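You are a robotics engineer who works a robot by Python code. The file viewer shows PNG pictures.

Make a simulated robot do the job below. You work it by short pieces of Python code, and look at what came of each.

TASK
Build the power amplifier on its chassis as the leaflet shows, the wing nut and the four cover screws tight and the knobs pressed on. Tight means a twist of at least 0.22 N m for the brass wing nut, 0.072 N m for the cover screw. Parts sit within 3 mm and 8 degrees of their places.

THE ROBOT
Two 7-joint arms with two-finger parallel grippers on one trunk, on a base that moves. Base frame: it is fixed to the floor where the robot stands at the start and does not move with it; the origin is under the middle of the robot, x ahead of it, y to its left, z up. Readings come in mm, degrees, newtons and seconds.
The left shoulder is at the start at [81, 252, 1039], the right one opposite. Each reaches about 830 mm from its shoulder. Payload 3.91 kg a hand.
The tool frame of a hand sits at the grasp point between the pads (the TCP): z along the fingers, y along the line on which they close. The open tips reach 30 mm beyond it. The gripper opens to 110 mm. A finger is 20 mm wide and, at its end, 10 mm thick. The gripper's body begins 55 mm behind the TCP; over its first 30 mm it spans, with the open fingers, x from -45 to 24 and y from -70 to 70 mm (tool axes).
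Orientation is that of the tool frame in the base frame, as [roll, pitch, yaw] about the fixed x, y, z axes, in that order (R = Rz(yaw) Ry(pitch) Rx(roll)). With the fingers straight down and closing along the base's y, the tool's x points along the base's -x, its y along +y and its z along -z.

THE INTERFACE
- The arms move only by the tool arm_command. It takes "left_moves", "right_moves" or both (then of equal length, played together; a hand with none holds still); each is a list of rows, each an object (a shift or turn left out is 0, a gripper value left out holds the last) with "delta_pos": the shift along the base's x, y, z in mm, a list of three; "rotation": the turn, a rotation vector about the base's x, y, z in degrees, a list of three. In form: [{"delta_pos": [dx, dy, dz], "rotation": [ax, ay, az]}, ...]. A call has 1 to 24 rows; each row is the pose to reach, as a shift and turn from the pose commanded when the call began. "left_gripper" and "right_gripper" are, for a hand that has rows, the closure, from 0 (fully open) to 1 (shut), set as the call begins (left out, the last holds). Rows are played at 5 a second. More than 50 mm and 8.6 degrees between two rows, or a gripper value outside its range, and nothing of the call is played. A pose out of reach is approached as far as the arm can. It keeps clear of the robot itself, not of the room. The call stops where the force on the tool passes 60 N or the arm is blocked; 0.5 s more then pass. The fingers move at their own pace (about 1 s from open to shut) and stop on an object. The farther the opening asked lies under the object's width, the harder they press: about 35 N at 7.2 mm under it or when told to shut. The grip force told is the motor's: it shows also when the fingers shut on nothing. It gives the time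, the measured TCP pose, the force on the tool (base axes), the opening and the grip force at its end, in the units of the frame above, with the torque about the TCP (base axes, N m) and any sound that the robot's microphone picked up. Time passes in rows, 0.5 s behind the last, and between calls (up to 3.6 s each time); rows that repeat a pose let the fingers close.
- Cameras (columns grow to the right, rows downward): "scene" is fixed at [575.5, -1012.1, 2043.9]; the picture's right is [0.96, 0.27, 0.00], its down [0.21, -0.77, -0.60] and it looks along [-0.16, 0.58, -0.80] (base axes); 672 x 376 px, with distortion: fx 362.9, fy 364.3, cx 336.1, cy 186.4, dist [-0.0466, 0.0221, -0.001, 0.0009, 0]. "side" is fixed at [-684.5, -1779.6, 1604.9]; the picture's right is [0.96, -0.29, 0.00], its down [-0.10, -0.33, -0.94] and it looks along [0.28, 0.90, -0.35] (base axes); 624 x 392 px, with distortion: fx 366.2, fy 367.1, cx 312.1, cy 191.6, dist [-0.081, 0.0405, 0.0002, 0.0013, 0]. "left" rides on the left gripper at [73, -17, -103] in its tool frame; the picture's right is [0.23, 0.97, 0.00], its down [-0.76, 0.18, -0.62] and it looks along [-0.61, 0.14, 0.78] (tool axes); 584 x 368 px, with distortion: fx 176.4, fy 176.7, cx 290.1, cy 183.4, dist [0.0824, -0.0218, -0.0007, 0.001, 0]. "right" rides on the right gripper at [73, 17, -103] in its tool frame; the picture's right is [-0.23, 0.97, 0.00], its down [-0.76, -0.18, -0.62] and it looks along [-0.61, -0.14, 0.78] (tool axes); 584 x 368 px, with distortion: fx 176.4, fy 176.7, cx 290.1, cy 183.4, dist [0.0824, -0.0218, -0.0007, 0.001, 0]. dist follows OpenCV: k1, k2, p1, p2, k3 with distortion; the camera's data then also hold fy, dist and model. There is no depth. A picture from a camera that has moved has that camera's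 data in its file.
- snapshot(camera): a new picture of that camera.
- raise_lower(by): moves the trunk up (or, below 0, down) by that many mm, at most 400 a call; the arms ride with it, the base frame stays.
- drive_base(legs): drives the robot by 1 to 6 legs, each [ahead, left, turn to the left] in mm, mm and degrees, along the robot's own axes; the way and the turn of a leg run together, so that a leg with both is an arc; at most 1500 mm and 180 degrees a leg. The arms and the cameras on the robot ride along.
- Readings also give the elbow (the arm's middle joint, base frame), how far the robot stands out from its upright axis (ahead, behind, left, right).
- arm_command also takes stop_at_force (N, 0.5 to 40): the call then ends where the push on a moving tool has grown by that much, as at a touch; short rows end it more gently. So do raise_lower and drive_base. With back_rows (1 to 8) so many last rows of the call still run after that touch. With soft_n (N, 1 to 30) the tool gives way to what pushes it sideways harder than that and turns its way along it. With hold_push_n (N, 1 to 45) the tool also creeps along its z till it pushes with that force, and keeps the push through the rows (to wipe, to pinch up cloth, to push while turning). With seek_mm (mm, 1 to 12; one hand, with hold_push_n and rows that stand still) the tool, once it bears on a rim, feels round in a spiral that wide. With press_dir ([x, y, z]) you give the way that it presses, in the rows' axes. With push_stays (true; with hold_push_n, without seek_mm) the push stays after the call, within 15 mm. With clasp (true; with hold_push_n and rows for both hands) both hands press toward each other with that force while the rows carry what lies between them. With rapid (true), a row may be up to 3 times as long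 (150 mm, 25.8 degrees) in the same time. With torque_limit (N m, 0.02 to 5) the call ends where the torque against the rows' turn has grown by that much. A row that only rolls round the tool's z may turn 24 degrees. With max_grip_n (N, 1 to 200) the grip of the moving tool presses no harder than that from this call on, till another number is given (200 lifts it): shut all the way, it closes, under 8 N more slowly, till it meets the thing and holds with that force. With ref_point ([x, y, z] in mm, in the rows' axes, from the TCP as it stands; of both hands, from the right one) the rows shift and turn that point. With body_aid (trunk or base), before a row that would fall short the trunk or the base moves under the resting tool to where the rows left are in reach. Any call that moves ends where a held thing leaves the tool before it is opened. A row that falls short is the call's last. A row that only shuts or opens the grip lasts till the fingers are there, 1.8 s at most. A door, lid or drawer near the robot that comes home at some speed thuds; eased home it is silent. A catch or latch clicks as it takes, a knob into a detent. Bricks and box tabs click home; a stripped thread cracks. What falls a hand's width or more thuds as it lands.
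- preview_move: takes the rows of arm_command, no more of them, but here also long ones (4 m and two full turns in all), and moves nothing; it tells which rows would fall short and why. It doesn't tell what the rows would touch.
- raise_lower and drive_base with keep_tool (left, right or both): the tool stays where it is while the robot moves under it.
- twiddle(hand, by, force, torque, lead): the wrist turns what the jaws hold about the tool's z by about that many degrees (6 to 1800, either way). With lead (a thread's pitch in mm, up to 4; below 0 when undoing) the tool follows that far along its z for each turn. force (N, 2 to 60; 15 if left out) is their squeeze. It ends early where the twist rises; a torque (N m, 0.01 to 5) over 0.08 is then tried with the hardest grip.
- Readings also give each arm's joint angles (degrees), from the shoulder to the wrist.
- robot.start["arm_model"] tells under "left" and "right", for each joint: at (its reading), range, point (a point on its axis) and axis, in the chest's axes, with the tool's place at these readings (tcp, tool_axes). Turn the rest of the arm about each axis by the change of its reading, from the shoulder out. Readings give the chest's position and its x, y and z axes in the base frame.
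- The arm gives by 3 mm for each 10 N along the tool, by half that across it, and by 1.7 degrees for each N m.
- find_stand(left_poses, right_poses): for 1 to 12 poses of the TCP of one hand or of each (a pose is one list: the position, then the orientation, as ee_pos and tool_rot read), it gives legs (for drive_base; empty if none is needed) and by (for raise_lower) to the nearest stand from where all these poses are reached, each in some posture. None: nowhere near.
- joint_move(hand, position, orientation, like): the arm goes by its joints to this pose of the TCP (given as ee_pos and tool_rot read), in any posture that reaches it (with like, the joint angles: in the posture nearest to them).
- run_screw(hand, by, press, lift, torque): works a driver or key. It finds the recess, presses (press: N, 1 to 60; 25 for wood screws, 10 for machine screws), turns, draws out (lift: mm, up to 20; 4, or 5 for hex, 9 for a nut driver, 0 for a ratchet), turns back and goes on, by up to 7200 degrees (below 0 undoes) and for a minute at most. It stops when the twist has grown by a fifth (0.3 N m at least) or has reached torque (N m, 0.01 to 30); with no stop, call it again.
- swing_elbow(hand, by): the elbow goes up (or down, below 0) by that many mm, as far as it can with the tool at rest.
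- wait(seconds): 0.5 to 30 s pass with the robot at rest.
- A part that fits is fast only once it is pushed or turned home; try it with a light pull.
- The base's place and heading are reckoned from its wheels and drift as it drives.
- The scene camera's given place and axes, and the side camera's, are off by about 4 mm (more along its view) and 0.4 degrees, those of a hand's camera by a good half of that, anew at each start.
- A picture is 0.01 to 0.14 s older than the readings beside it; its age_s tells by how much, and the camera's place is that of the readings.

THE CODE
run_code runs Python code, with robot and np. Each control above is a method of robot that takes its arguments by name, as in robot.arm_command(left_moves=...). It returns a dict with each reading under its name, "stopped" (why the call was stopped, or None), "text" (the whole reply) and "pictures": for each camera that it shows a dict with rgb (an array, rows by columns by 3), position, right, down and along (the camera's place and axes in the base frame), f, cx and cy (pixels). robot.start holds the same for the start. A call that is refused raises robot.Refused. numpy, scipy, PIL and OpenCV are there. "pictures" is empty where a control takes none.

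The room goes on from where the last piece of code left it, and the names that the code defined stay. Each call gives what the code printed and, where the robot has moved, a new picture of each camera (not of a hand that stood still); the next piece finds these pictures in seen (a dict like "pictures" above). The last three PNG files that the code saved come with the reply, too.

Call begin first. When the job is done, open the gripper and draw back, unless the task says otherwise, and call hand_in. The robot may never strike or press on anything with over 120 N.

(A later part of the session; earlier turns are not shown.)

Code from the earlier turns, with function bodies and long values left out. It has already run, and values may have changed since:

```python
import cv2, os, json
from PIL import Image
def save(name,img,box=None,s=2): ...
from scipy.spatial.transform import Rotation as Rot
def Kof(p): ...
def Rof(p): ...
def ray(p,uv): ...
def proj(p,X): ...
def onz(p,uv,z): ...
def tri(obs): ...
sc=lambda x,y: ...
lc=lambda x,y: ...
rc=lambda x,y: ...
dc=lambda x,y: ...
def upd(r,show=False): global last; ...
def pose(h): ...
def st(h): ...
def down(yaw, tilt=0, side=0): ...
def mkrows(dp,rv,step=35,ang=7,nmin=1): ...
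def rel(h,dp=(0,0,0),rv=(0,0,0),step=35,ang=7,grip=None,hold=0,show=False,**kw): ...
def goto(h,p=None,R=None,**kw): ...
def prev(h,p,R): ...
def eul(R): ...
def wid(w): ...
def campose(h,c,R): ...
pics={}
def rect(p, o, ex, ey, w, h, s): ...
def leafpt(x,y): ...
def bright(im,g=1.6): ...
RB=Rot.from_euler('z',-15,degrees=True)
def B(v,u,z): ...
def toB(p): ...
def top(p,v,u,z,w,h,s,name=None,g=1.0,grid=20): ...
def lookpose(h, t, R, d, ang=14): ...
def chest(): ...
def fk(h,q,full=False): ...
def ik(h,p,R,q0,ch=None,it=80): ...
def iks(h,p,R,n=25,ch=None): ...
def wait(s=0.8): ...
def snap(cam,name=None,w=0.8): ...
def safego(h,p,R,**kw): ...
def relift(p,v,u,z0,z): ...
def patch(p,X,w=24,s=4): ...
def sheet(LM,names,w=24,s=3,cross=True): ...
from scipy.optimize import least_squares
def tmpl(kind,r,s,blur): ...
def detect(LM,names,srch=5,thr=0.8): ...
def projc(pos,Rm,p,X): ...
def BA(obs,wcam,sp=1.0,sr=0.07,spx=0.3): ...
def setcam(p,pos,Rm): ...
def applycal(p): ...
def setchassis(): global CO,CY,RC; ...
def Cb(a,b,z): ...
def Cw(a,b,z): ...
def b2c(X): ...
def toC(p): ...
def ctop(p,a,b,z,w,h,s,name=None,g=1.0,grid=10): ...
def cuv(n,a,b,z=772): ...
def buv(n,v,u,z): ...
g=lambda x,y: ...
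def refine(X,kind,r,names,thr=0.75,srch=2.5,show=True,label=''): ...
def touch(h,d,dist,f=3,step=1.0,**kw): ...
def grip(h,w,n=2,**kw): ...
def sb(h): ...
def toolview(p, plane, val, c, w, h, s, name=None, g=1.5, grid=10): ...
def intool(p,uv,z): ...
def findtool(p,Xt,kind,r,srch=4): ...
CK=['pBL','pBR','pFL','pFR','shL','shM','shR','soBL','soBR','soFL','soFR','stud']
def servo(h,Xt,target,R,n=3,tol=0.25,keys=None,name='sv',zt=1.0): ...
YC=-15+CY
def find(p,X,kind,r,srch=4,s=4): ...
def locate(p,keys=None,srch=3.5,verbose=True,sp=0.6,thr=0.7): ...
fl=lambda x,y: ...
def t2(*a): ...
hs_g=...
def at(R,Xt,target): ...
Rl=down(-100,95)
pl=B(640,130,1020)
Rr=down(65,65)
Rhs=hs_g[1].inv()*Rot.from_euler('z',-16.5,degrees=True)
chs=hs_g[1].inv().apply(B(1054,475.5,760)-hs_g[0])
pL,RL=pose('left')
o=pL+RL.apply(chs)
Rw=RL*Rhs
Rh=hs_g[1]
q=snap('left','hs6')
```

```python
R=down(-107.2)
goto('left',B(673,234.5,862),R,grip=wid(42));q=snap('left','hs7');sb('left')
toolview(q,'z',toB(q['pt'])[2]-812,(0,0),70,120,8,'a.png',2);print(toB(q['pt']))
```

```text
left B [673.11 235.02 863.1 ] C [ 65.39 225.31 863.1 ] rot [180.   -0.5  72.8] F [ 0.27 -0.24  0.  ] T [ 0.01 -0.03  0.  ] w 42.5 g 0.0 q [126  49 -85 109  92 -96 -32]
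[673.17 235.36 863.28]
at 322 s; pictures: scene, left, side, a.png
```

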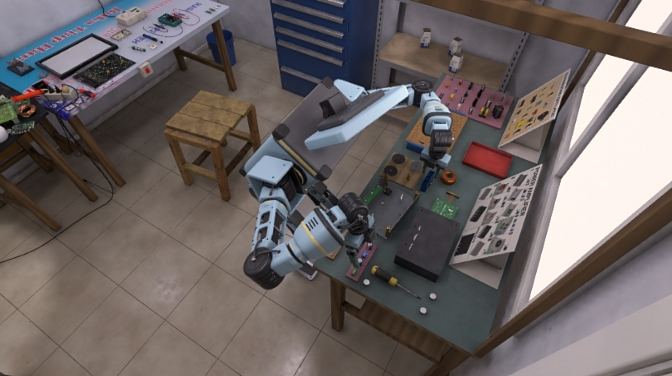

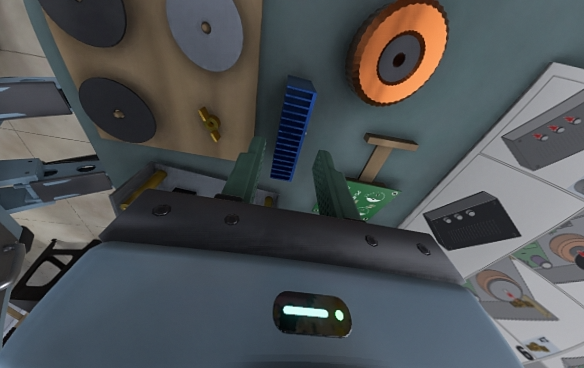

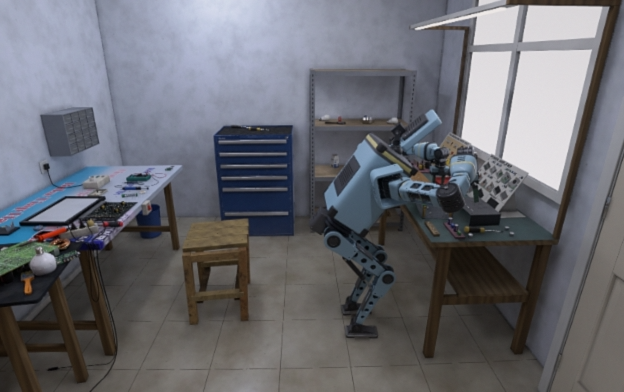

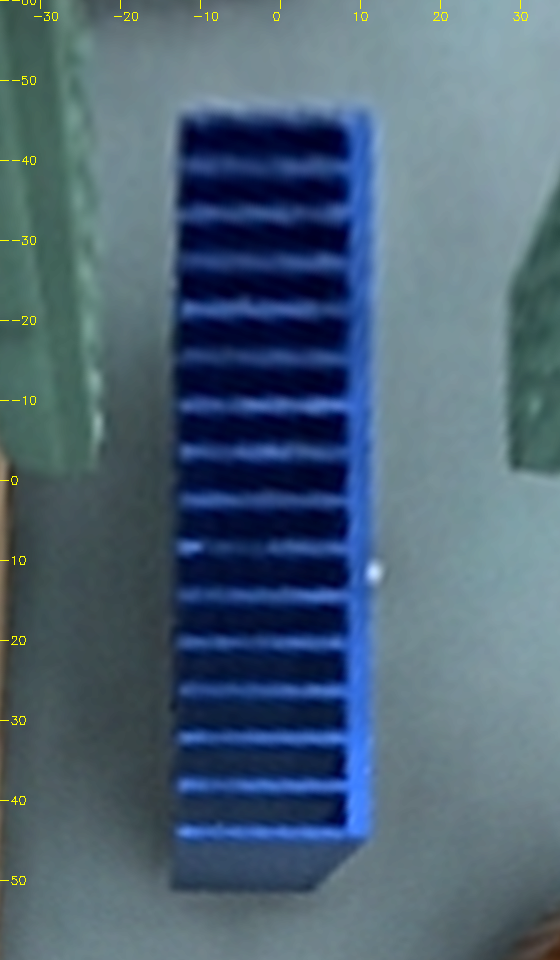

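```python
rel('left',q['Rt'].apply([-0.5,-0.7,0])+[0,0,-14],(R*q['Rt'].inv()).as_rotvec(degrees=True),step=10)
r=touch('left',[0,0,-1],20,4,2);sb('left')
grip('left',0,3,max_grip_n=35);sb('left');q0_=snap('left','hs8');print(toB(q0_['pt']))
rel('left',[0,0,30],step=8);sb('left');q=snap('left','hs9')
zh=toB(q0_['pt'])[2]-812
Image.fromarray(np.hstack([toolview(q0_,'z',zh,(0,0),60,120,9,None,2),toolview(q,'z',zh,(0,0),60,120,9,None,2)])).save('a.png')
```

```text
left B [672.31 233.36 828.8 ] C [ 64.84 223.55 828.8 ] rot [-180.     0.1   72.8] F [-0.61 -0.06  0.2 ] T [-0.03  0.    0.02] w 42.5 g 0.1 q [122  50 -86 110  89 -92 -32]
left B [672.31 233.36 828.9 ] C [ 64.84 223.55 828.9 ] rot [-180.     0.1   72.8] F [0.09 0.44 0.6 ] T [-0.01  0.02  0.03] w 23.2 g 35.2 q [122  50 -86 110  89 -92 -32]
[672.3  233.88 828.96]
left B [671.79 234.15 859.2 ] C [ 64.21 224.26 859.2 ] rot [-180.     0.1   72.8] F [ 0.61 -0.35 -1.7 ] T [0.01 0.03 0.  ] w 23.2 g 34.6 q [125  49 -85 110  92 -95 -32]
at 330 s; pictures: scene, left, side, a.png
```

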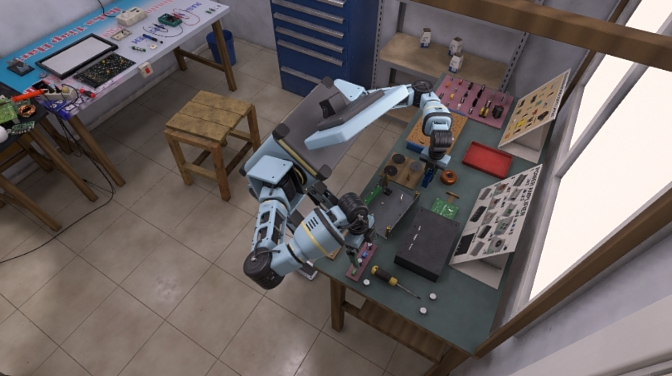

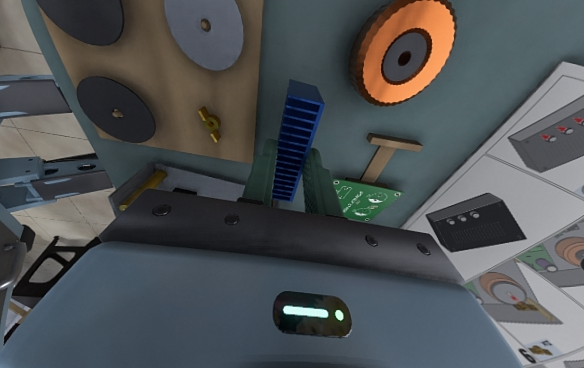

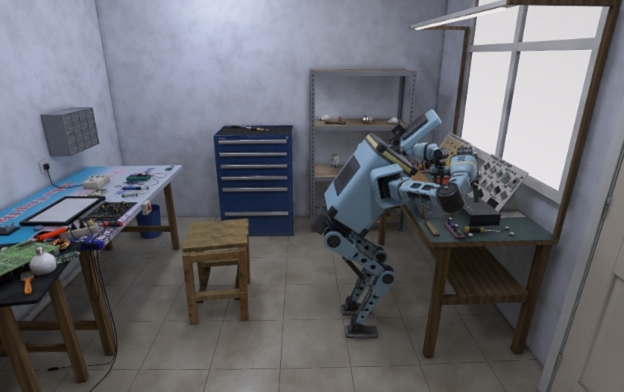

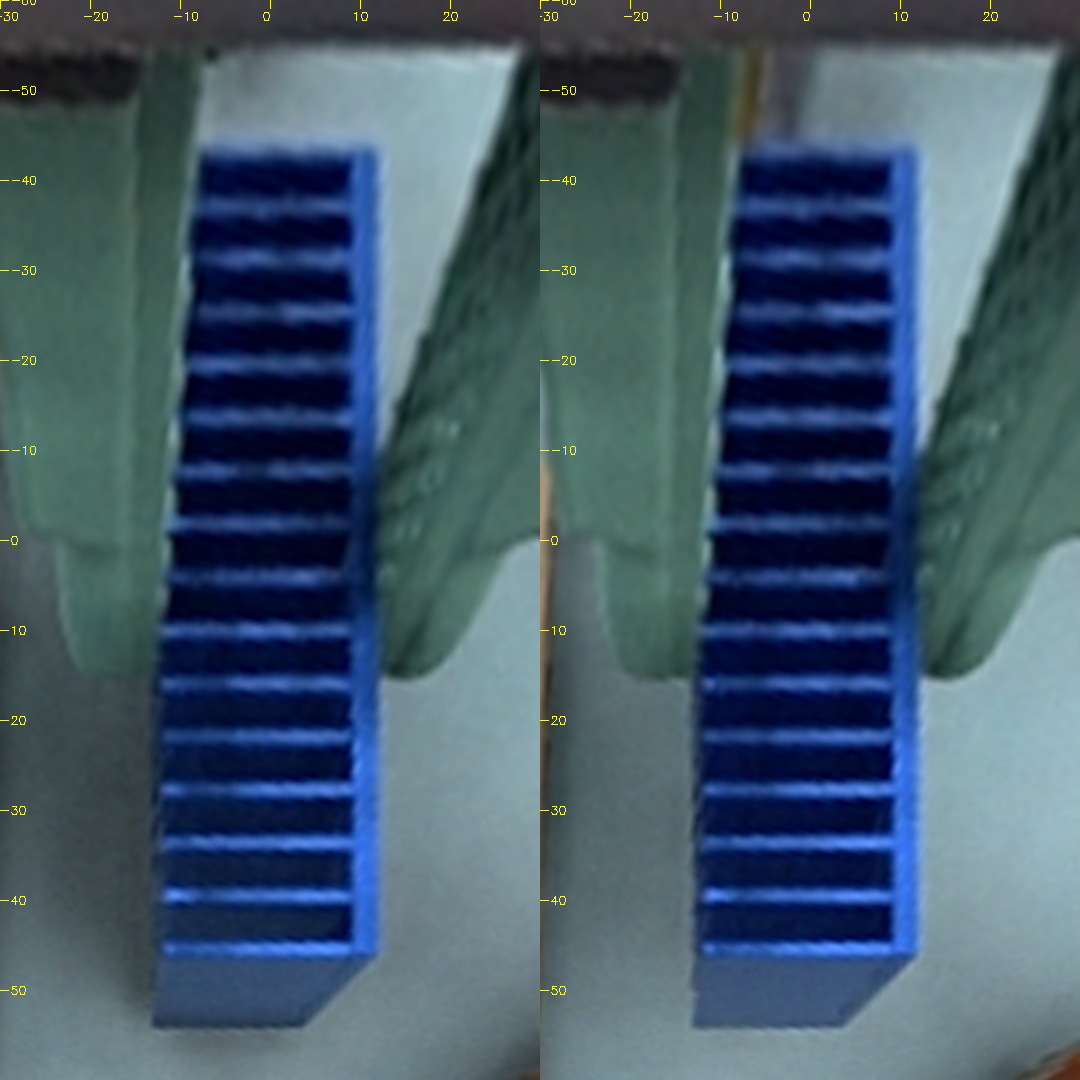

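```python
def servo(h,Xt,target,R,n=3,tol=0.25,keys=None,name='sv',zt=1.0,rtol=0.45,gain=1.0):
    for i in range(n+1):
        q=snap(h,name,0.6);locate(q,keys or CK)
        e=np.array(target)-(q['pt']+q['Rt'].apply(Xt));rv=(R*q['Rt'].inv()).as_rotvec(degrees=True)
        print(' err C',RC.inv().apply(toB(e)),'rot',toB(rv))
        if (np.linalg.norm(e[:2])<tol and abs(e[2])<zt and np.linalg.norm(rv)<rtol) or i==n: break
        if np.linalg.norm(rv)<rtol: rel(h,e*gain,step=10)
        else: rel(h,np.array(target)-R.apply(Xt)-q['pt'],rv*0.8,step=10)
    return q
Xh=[1.1,0,69];R=down(YC)
goto('left',B(672,230,950),down(-100));goto('left',at(R,Xh,Cw(6.1,-98.1,875)),R);sb('left')
goto('left',at(R,Xh,Cw(6.1,-98.1,835)),R,step=15)
q=servo('left',Xh,Cw(6.1,-98.1,835),R,1)
rel('left',[0,0,-48],step=8,stop_at_force=5)
q=servo('left',Xh,Cw(6.1,-98.1,784),R,3);sb('left')
```

```text
left B [567.65 -77.32 946.1 ] C [  6.42 -99.03 946.1 ] rot [179.6  -0.2 157. ] F [ 0.19  0.46 -1.3 ] T [ 0.01 -0.01  0.01] w 23.2 g 35.2 q [143   1 -87  96 108 -92  88]
located ['pBL', 'pFL', 'pFR', 'shL', 'shM', 'shR', 'soBL', 'soFR', 'stud'] [-0.34 -0.45 -0.32] res px 0.47
 err C [0.   1.79 2.28] rot [0.06 0.09 0.34]
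located ['pBL', 'pFL', 'pFR', 'shL', 'shM', 'shR', 'soBL', 'soFL', 'soFR', 'stud'] [-1.43 -0.84 -0.25] res px 0.42
 err C [-0.35 -0.49 -0.07] rot [0.06 0.13 0.33]
located ['pBL', 'shL', 'shM', 'shR', 'soBL', 'soFR', 'stud'] [-0.16  0.01  0.03] res px 0.46
 err C [-0.08 -0.5  -4.03] rot [0.09 0.06 0.32]
located ['pBL', 'shL', 'shM', 'shR', 'soFR', 'stud'] [-0.24 -0.12  0.17] res px 0.51
 err C [ 0.01 -0.56 -0.4 ] rot [0.09 0.08 0.35]
located ['pBL', 'shL', 'shM', 'shR', 'soBL', 'soFR', 'stud'] [-0.33 -0.59  0.1 ] res px 0.32
 err C [0.69 0.2  0.03] rot [0.09 0.08 0.33]
located ['pBL', 'shL', 'shM', 'shR', 'soBL', 'soFR', 'stud'] [ 0.05 -0.68 -0.33] res px 0.43
 err C [-0.63  0.45 -0.55] rot [0.1  0.06 0.36]
left B [568.77 -76.08 853.9 ] C [  7.35 -97.65 853.9 ] rot [-180.     0.1  156.3] F [-0.06  0.61 -1.9 ] T [ 0.01 -0.02  0.  ] w 23.2 g 34.9 q [134   2 -95 101  98 -84  90]
at 344 s; pictures: scene, left, side
```

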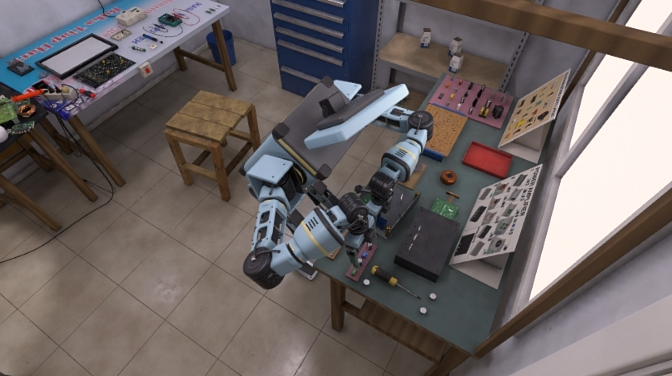

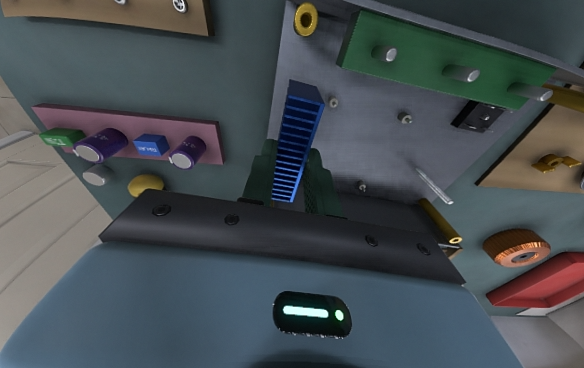

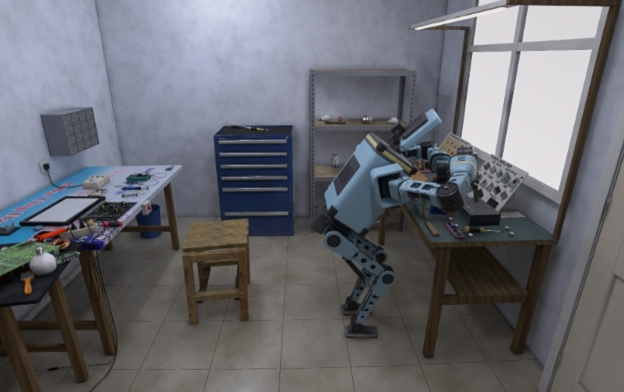

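```python
def Cv(a,b,z=0): return Cw(a,b,z)-Cw(0,0,0)
rel('left',Cv(-0.4,0.3,-1),[0,0,0.3])
r=touch('left',[0,0,-1],18,4,0.75);sb('left');print('base z',pose('left')[0][2]-69)
```

```text
STOPPED: stopped in row 23 (left hand): the force on the tool changed by as much as was asked; the commanded pose now lies on the row's line, as far along as the tool got
left B [569.26 -74.81 837.1 ] C [  7.65 -96.32 837.1 ] rot [-179.9    0.1  156.9] F [-0.36 -0.2   0.5 ] T [ 0.01 -0.06  0.01] w 23.2 g 35.5 q [133   1 -96 101  96 -83  91]
base z 768.1
at 350 s; pictures: scene, left, side
```

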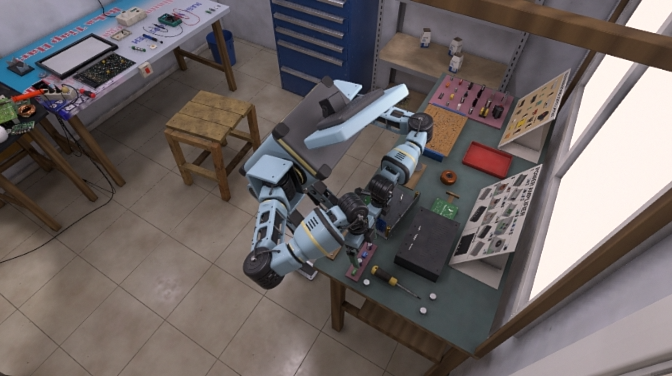

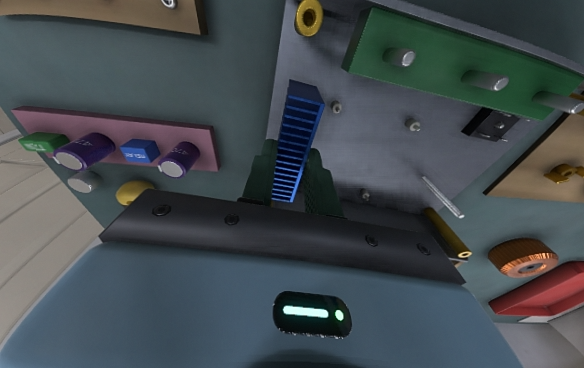

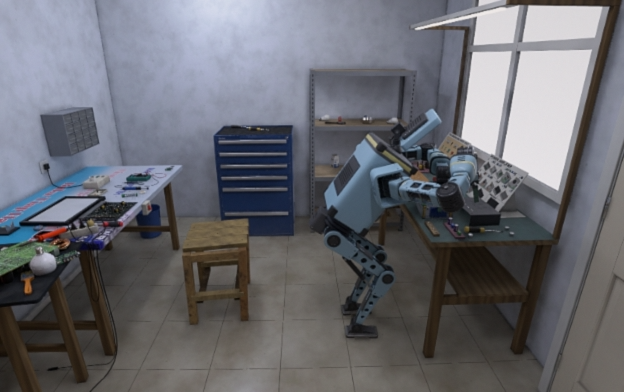

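```python
q=snap('left','t2');locate(q,CK);print(toC(q['pt']+q['Rt'].apply(Xh)))
ctop(q,0,-90,toB(q['pt'])[2]-17,80,120,8,'a.png',1.8);
```

```text
located ['pBL', 'shM', 'shR', 'soFL', 'stud'] [-0.27 -1.24  0.17] res px 0.72
[  6.89 -98.24 768.51]
at 350 s; pictures: scene, side, a.png
```

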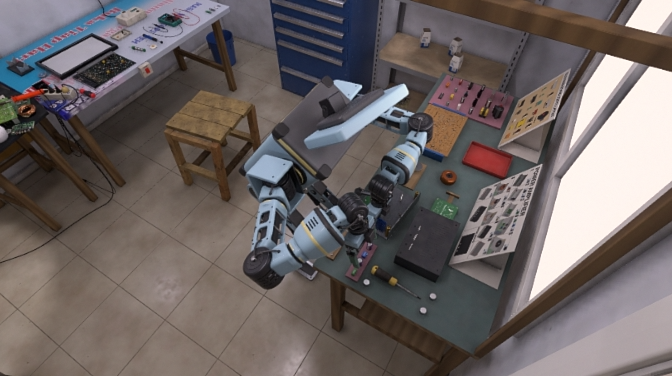

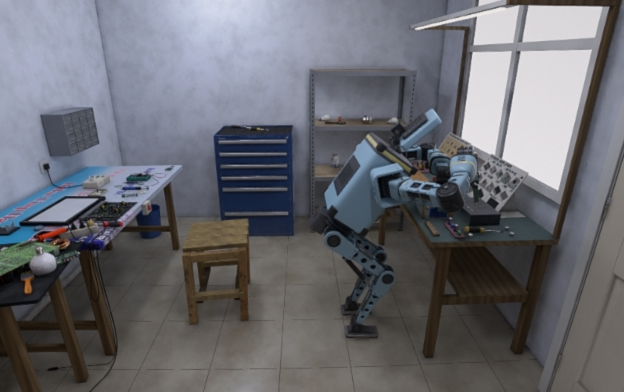

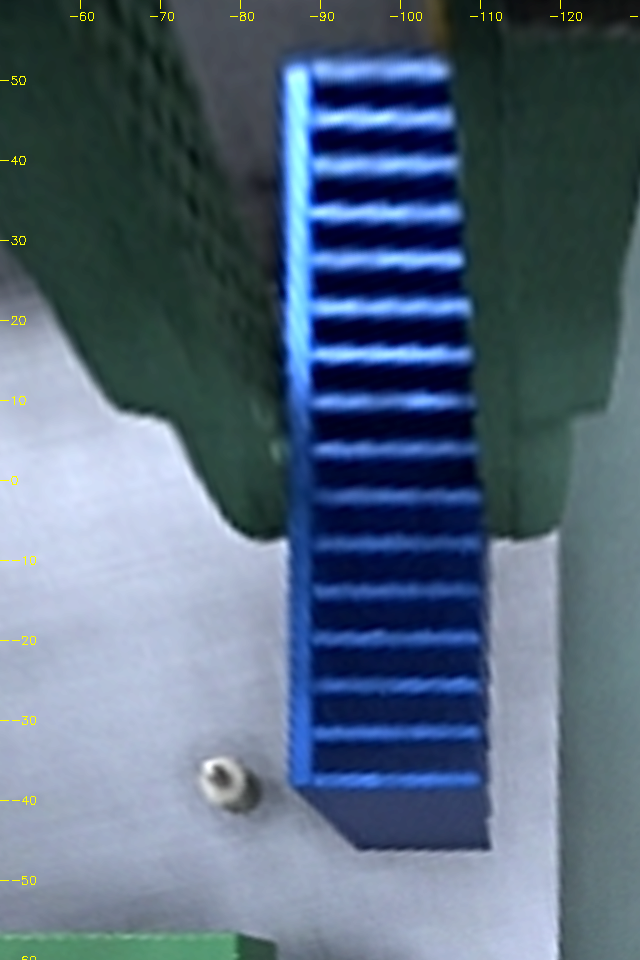

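```python
rel('left',[0,0,1.2])
for sgn in(1,-1):
    r=touch('left',Cv(0,sgn),3 if sgn==1 else 4.5,2.0,0.3);q=snap('left','t2');locate(q,CK,verbose=False);print(toC(q['pt']+q['Rt'].apply(Xh)));sb('left')
```

```text
STOPPED: stopped in row 5 (left hand): the force on the tool changed by as much as was asked; the commanded pose now lies on the row's line, as far along as the tool got
[  6.4  -98.14 769.32]
left B [569.07 -74.87 838.4 ] C [  7.46 -96.4  838.4 ] rot [-179.8    0.   156.9] F [-0.25 -1.   -2.2 ] T [-0.02  0.01 -0.01] w 23.2 g 35.2 q [133   2 -96 101  97 -83  91]
STOPPED: stopped in row 8 (left hand): the force on the tool changed by as much as was asked; the commanded pose now lies on the row's line, as far along as the tool got
[  6.53 -99.11 769.66]
left B [568.81 -76.59 839.  ] C [  7.45 -98.15 839.  ] rot [-179.9    0.   156.9] F [-0.27  0.24 -1.4 ] T [-0.   -0.03 -0.02] w 23.2 g 35.1 q [133   1 -96 101  97 -83  91]
at 356 s; pictures: scene, side
```

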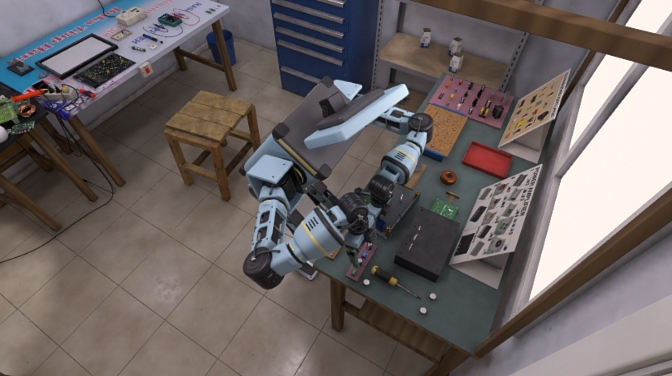

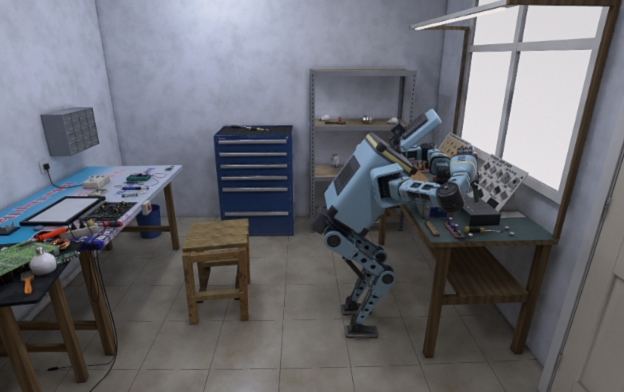

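```python
rel('left',Cv(0,0.5));r=touch('left',[0,0,-1],5,3,0.5)
grip('left',34,3);rel('left',[0,0,60],step=10)
R=down(YC-40,0);goto('left',lookpose('left',Cw(15,-40,790),R,215,8),R,grip=0)
q=snap('left','v2');locate(q,CK);ctop(q,0,-20,820,240,190,5,'a.png',1.6)
for i,(y,t,s,d) in enumerate([(-15,0,0,190),(-70,5,0,185),(-110,15,0,190),(-15,22,0,190)]):
    R=down(y,t,s);p=lookpose('left',B(790,138,770),R,d,12);print(toB(p))
    p[2]=max(p[2],868)
    if safego('left',p,R): q=snap('left','pc%d'%i);locate(q)
top(pics['pc0'],790,138,770,130,130,8,'b.png',1.2);top(pics['pc2'],790,138,770,130,130,8,'c.png',1.2);
```

```text
STOPPED: stopped in row 6 (left hand): the force on the tool changed by as much as was asked; the commanded pose now lies on the row's line, as far along as the tool got
located ['pBL', 'pBR', 'soBL', 'soBR', 'stud'] [ 0.06 -0.63  0.25] res px 0.38
[823.5  155.   852.85]
located ['tor'] [ 0.51 -0.49 -0.45] res px 0.03
[819.76 125.13 850.67]
located ['h1', 'h4'] [0.46 0.17 0.23] res px 1.2
[805.98 125.65 858.69]
located ['pBL', 'rp'] [ 0.61 -0.2  -0.05] res px 0.39
[790.02 155.   859.36]
located ['tor'] [ 0.96 -1.05 -0.52] res px 0.04
at 375 s; pictures: scene, left, side, a.png, b.png, c.png
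```

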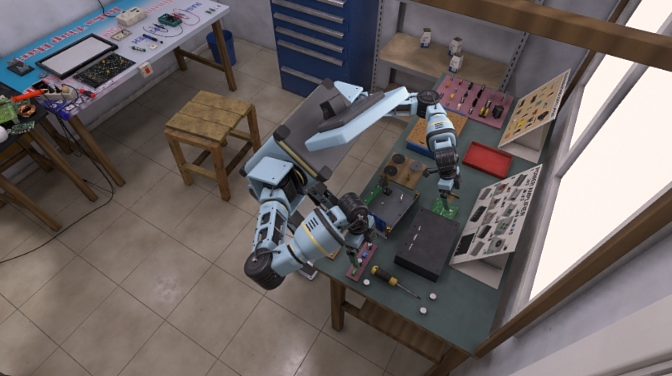

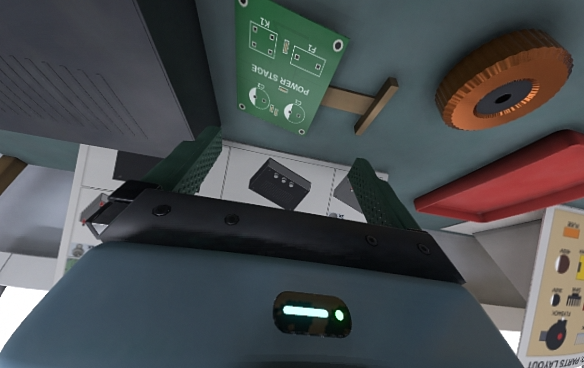

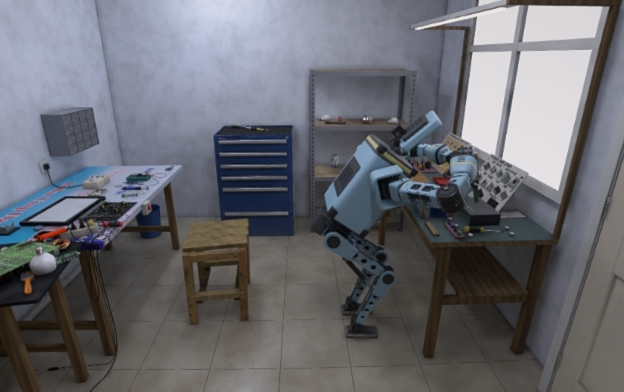

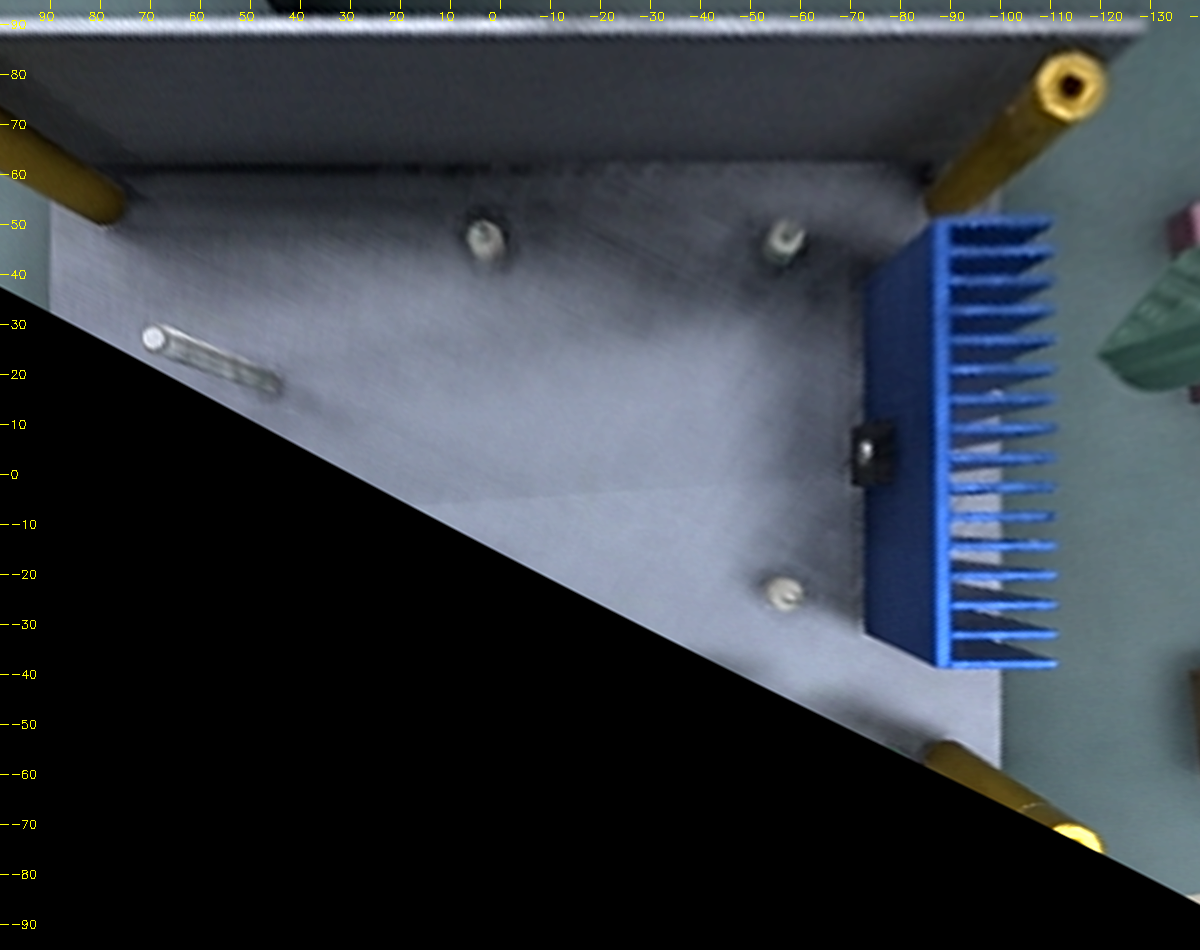

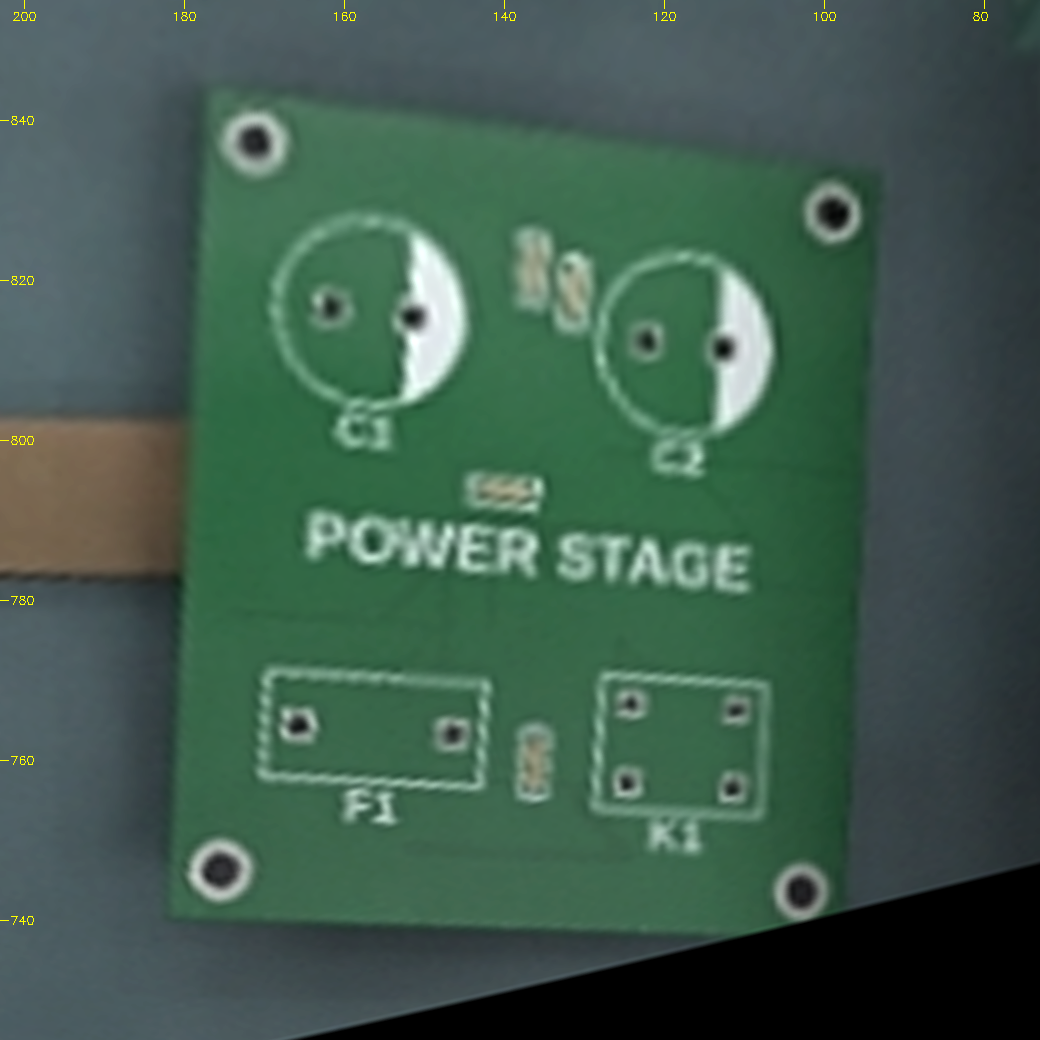

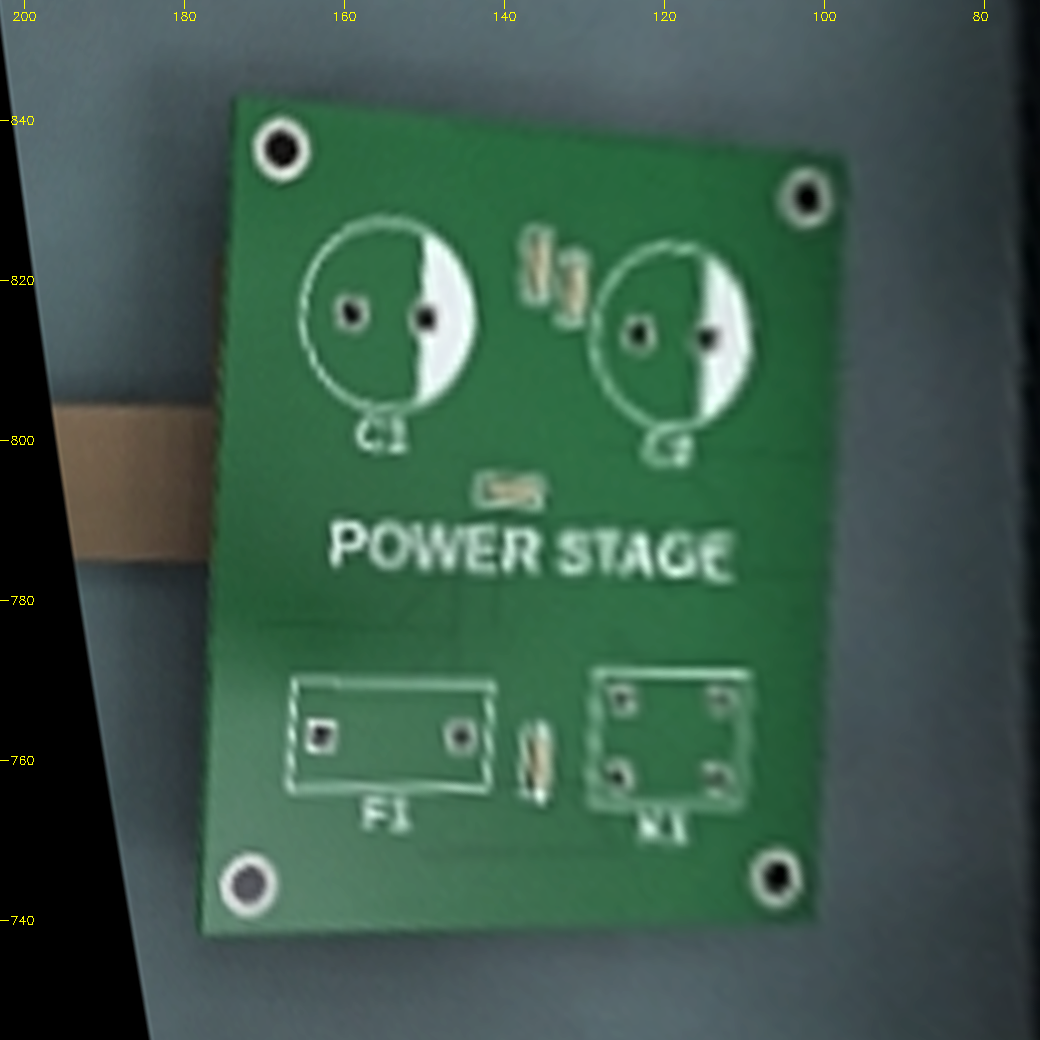

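```python
def findp(p,Xw,ea,eb,kind,r,srch=3,s=5):
    Y=(Xw-p['position'])@Rof(p)
    if Y[2]<10 or np.hypot(*Y[:2])/Y[2]>1.8: return None
    ring=proj(p,[Xw+(r+2)*(np.cos(a)*eb+np.sin(a)*ea) for a in np.arange(8)*np.pi/4])
    if ring[:,0].min()<1 or ring[:,0].max()>582 or ring[:,1].min()<1 or ring[:,1].max()>260: return None
    ppm=np.sqrt(cv2.contourArea(ring.astype(np.float32))/2.83)/(r+2)
    t,m=tmpl(kind,r,s,max(0.35,0.8/ppm)); n=t.shape[0]+2*int(srch*s)
    im=rect(p,Xw,-eb,-ea,(n+.01)/s,(n+.01)/s,s).astype(np.float32);g=im.mean(2)
    c=cv2.matchTemplate(g,t,cv2.TM_CCOEFF_NORMED,mask=m); c[~np.isfinite(c)]=-1
    iy,ix=np.unravel_index(c.argmax(),c.shape)
    if min(ix,iy)==0 or max(ix,iy)==c.shape[0]-1: return None
    f=lambda a,b,d:0.5*(a-d)/(a-2*b+d-1e-9)
    dx=(ix+f(*c[iy,ix-1:ix+2])-int(srch*s))/s; dy=(iy+f(*c[iy-1:iy+2,ix])-int(srch*s))/s
    Xn=Xw-dy*ea-dx*eb
    return proj(p,Xn)[0],float(c[iy,ix]),Xn,ppm
_t=tmpl
def tmpl(kind,r,s,blur):
    if kind!='pad': return _t(kind,r,s,blur)
    R0=r+1.0; n=int(R0*s); y,x=np.mgrid[-n:n+1,-n:n+1]/s; d=np.hypot(x,y)
    e=lambda t:1/(1+np.exp(np.clip(t/(blur*0.5),-30,30)))
    return (0.4+0.6*e(d-r)-e(d-r*0.55)).astype(np.float32),(d<=R0).astype(np.float32)
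gb=lambda x,y:(855-y/8,203-x/8,770)
H=[]
for a,b in [((255,141),(282,148)),((833,213),(807,196)),((221,870),(248,884)),((801,892),(777,877))]:
    X,e=tri([buv('pc0',*gb(*a)),buv('pc2',*gb(*b))]);H.append(X);print(toB(X),e)
def frame4(H):
    H=np.array(H);o=H.mean(0);ea=H[0]-H[2]+H[1]-H[3];eb=H[0]-H[1]+H[2]-H[3];la,lb=np.linalg.norm(ea)/2,np.linalg.norm(eb)/2
    M=np.array([ea/la/2,eb/lb/2,np.cross(ea,eb)/la/lb/4]).T;u,s,vt=np.linalg.svd(M);return o,u@vt,la,lb
o,M,la,lb=frame4(H)
for i in range(4):
    ob=[(pics[n],f[0]) for n in('pc0','pc1','pc2','pc3','s1','s5','cl3','cl10') for f in [findp(pics[n],H[i],M[:,0],M[:,1],'pad',3.7)] if f and f[1]>0.7]
    H[i],e=tri(ob);print(toB(H[i]),e)
oP,MP,la,lb=frame4(H);print(toB(oP),la,lb,(RB.inv()*Rot.from_matrix(MP)).as_euler('xyz',degrees=True))
def planeview(p,o,M,c,w,h,s,name=None,g=1.3,grid=10):
    im=bright(rect(p,o+M@np.array(c,float),-M[:,1],-M[:,0],w,h,s),g).copy()
    for uu in np.arange(np.ceil((c[1]-w/2)/grid)*grid,c[1]+w/2,grid):
        x=int(round((c[1]+w/2-uu)*s-.5)); cv2.line(im,(x,0),(x,8),(255,255,0),1); cv2.putText(im,'%d'%uu,(x-12,20),0,.4,(255,255,0),1)
    for vv in np.arange(np.ceil((c[0]-h/2)/grid)*grid,c[0]+h/2,grid):
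        y=int(round((c[0]+h/2-vv)*s-.5)); cv2.line(im,(0,y),(8,y),(255,255,0),1); cv2.putText(im,'%d'%vv,(10,y+4),0,.4,(255,255,0),1)
    if name: Image.fromarray(im).save(name)
    return im
planeview(pics['pc2'],oP,MP,(0,0,0),110,120,10,'a.png')
ctop(pics['v2'],70,0,832,260,50,5,'b.png',1.6);
Image.fromarray(np.vstack([ctop(pics[n],-60,-20,826,200,70,6,None,1.6) for n in('cl10','s3','cl5')])).save('c.png')
```

```text
[834.89 169.97 776.59] [0.26 0.26]
[831.46  97.3  762.64] [0.35 0.35]
[746.54 174.07 776.91] [0.08 0.08]
[743.33 101.69 763.59] [0.14 0.14]
[834.46 169.55 776.76] [0.48 0.46 0.59 0.32 0.3  0.42 0.33]
[831.1   96.91 762.26] [0.46 0.75 0.46 0.4  0.22 0.21]
[746.35 173.88 776.74] [0.27 0.09 0.23 0.21 0.43]
[742.73 100.88 762.38] [0.43 0.24 0.49 0.2  0.07]
[788.66 135.31 769.53] 88.33662053499198 74.32348511582668 [11.2   0.04 -2.72]
at 375 s; pictures: a.png, b.png, c.png
```

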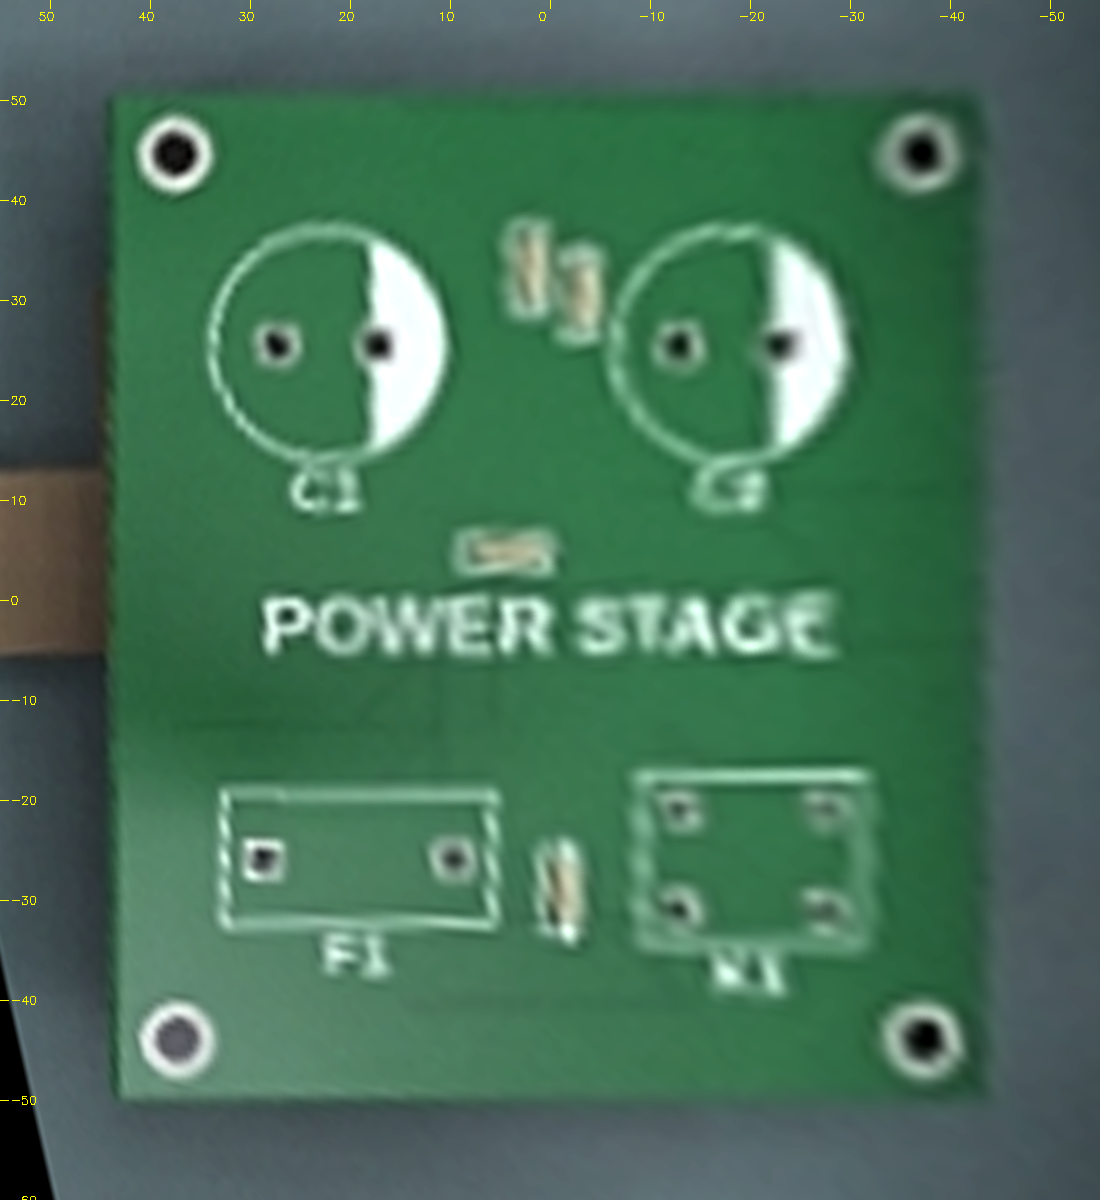

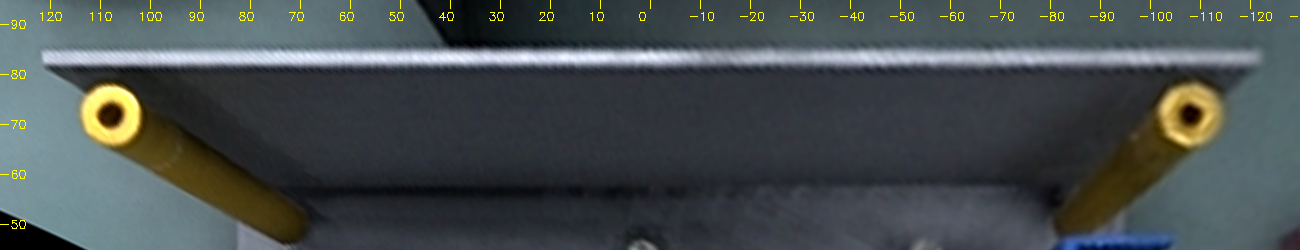

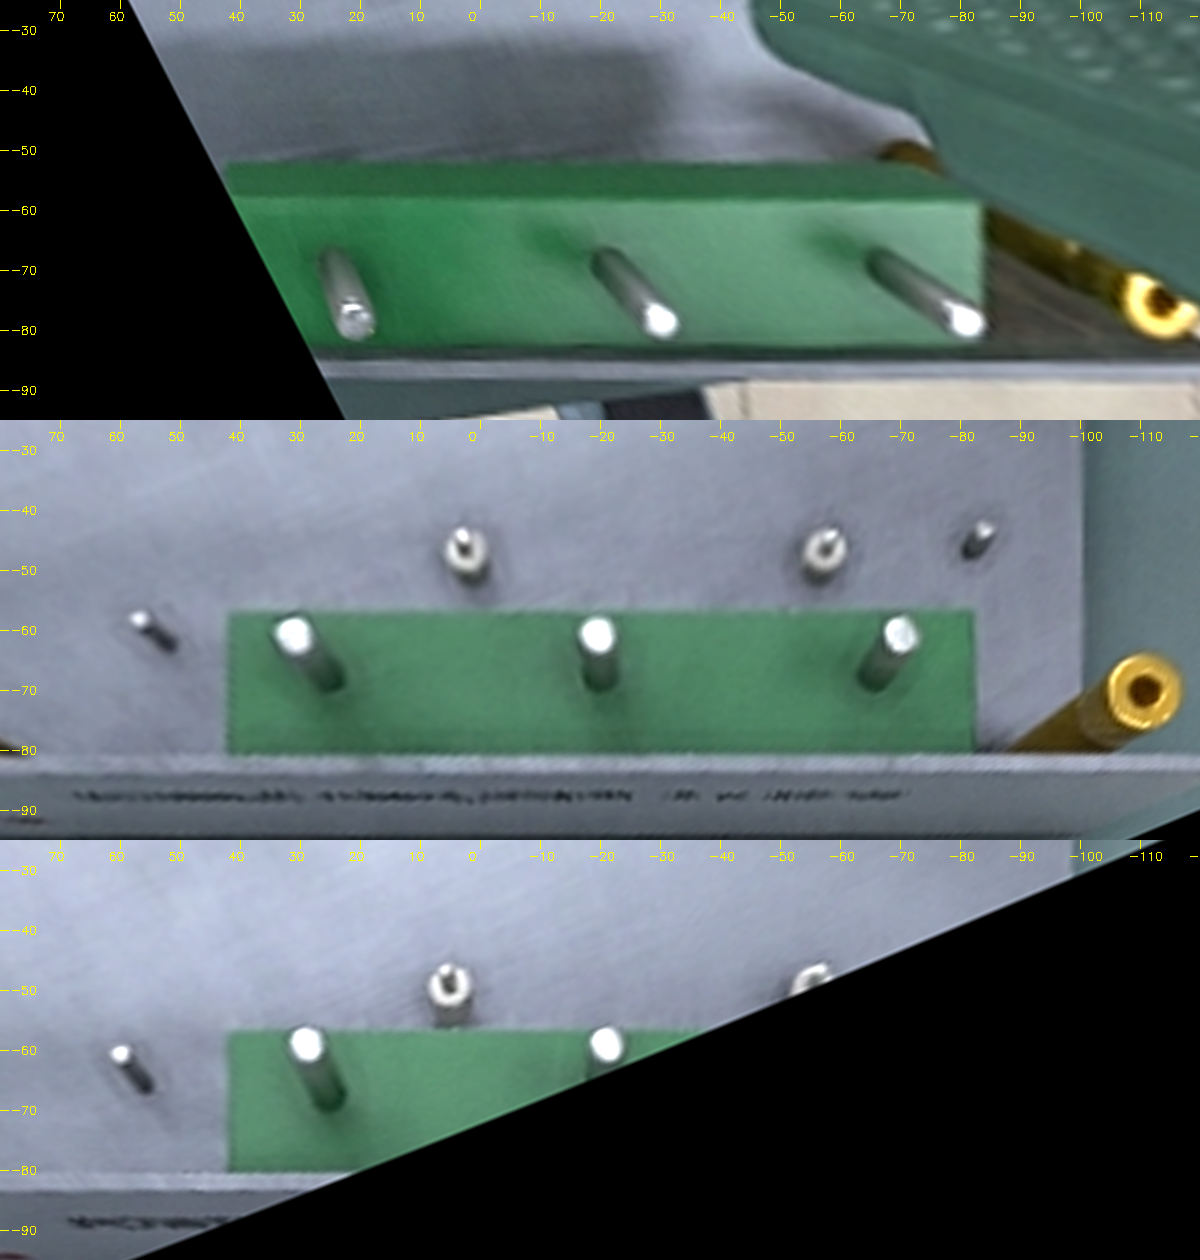

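```python
Rp=Rot.from_matrix(np.array([MP[:,1],MP[:,0],-MP[:,2]]).T);pp=oP+24.5*MP[:,2]
print(prev('left',pp,Rp))
goto('left',pp+np.array([0,0,60]),Rp);goto('left',pp+22*MP[:,2],Rp,step=10)
HP=np.array([[44,37,0],[44,-37,0],[-44,37,0],[-44,-37,0.]])
CP=np.array([[25.3,27.2,0],[25.3,17.2,0],[25.3,-13,0],[25.3,-23,0],[-26,28.6,0],[-26,9.6,0],[-21,-12.8,0],[-31,-12.8,0],[-21,-27.7,0],[-31,-27.7,0]])
def pcbfit(p,o,M,srch=3,prior=(3,3),usec=True):
    ob=[]
    for P_,r in [(h,3.7) for h in HP]+([(c,2.1) for c in CP] if usec else []):
        f=findp(p,o+M@P_,M[:,0],M[:,1],'pad',r,srch if r>3 else min(srch,2.5))
        if f and f[1]>0.75: ob.append((P_,f[0]))
    Ps=np.array([a for a,b in ob]);uv=np.array([b for a,b in ob])
    def res(x): return np.r_[((projc(p['position'],Rof(p),p,o+x[:3]+Ps@(Rot.from_rotvec(x[3:],degrees=True).as_matrix()@M).T)-uv)/0.2).ravel(),x[:3]/prior[0],x[3:]/prior[1]]
    s=least_squares(res,np.zeros(6),loss='soft_l1',f_scale=2)
    print('pcb',len(ob),'res',np.abs(res(s.x)[:-6]*.2).max().round(2),'shift',toB(s.x[:3]),toB(s.x[3:]))
    return o+s.x[:3],Rot.from_rotvec(s.x[3:],degrees=True).as_matrix()@M
q=snap('left','pc4');o2,M2=pcbfit(q,oP,MP)
print(q['Rt'].inv().apply(o2-q['pt']),(q['Rt'].inv()*Rot.from_matrix(np.array([M2[:,1],M2[:,0],-M2[:,2]]).T)).as_rotvec(degrees=True))
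```

```text
every row is in reach
pcb 8 res 0.29 shift [-1.2   0.49  0.4 ] [-0.06  0.09  0.01]
[ 0.4  -0.5  46.13] [ 0.14 -0.07 -0.15]
at 381 s; pictures: scene, left, side
```

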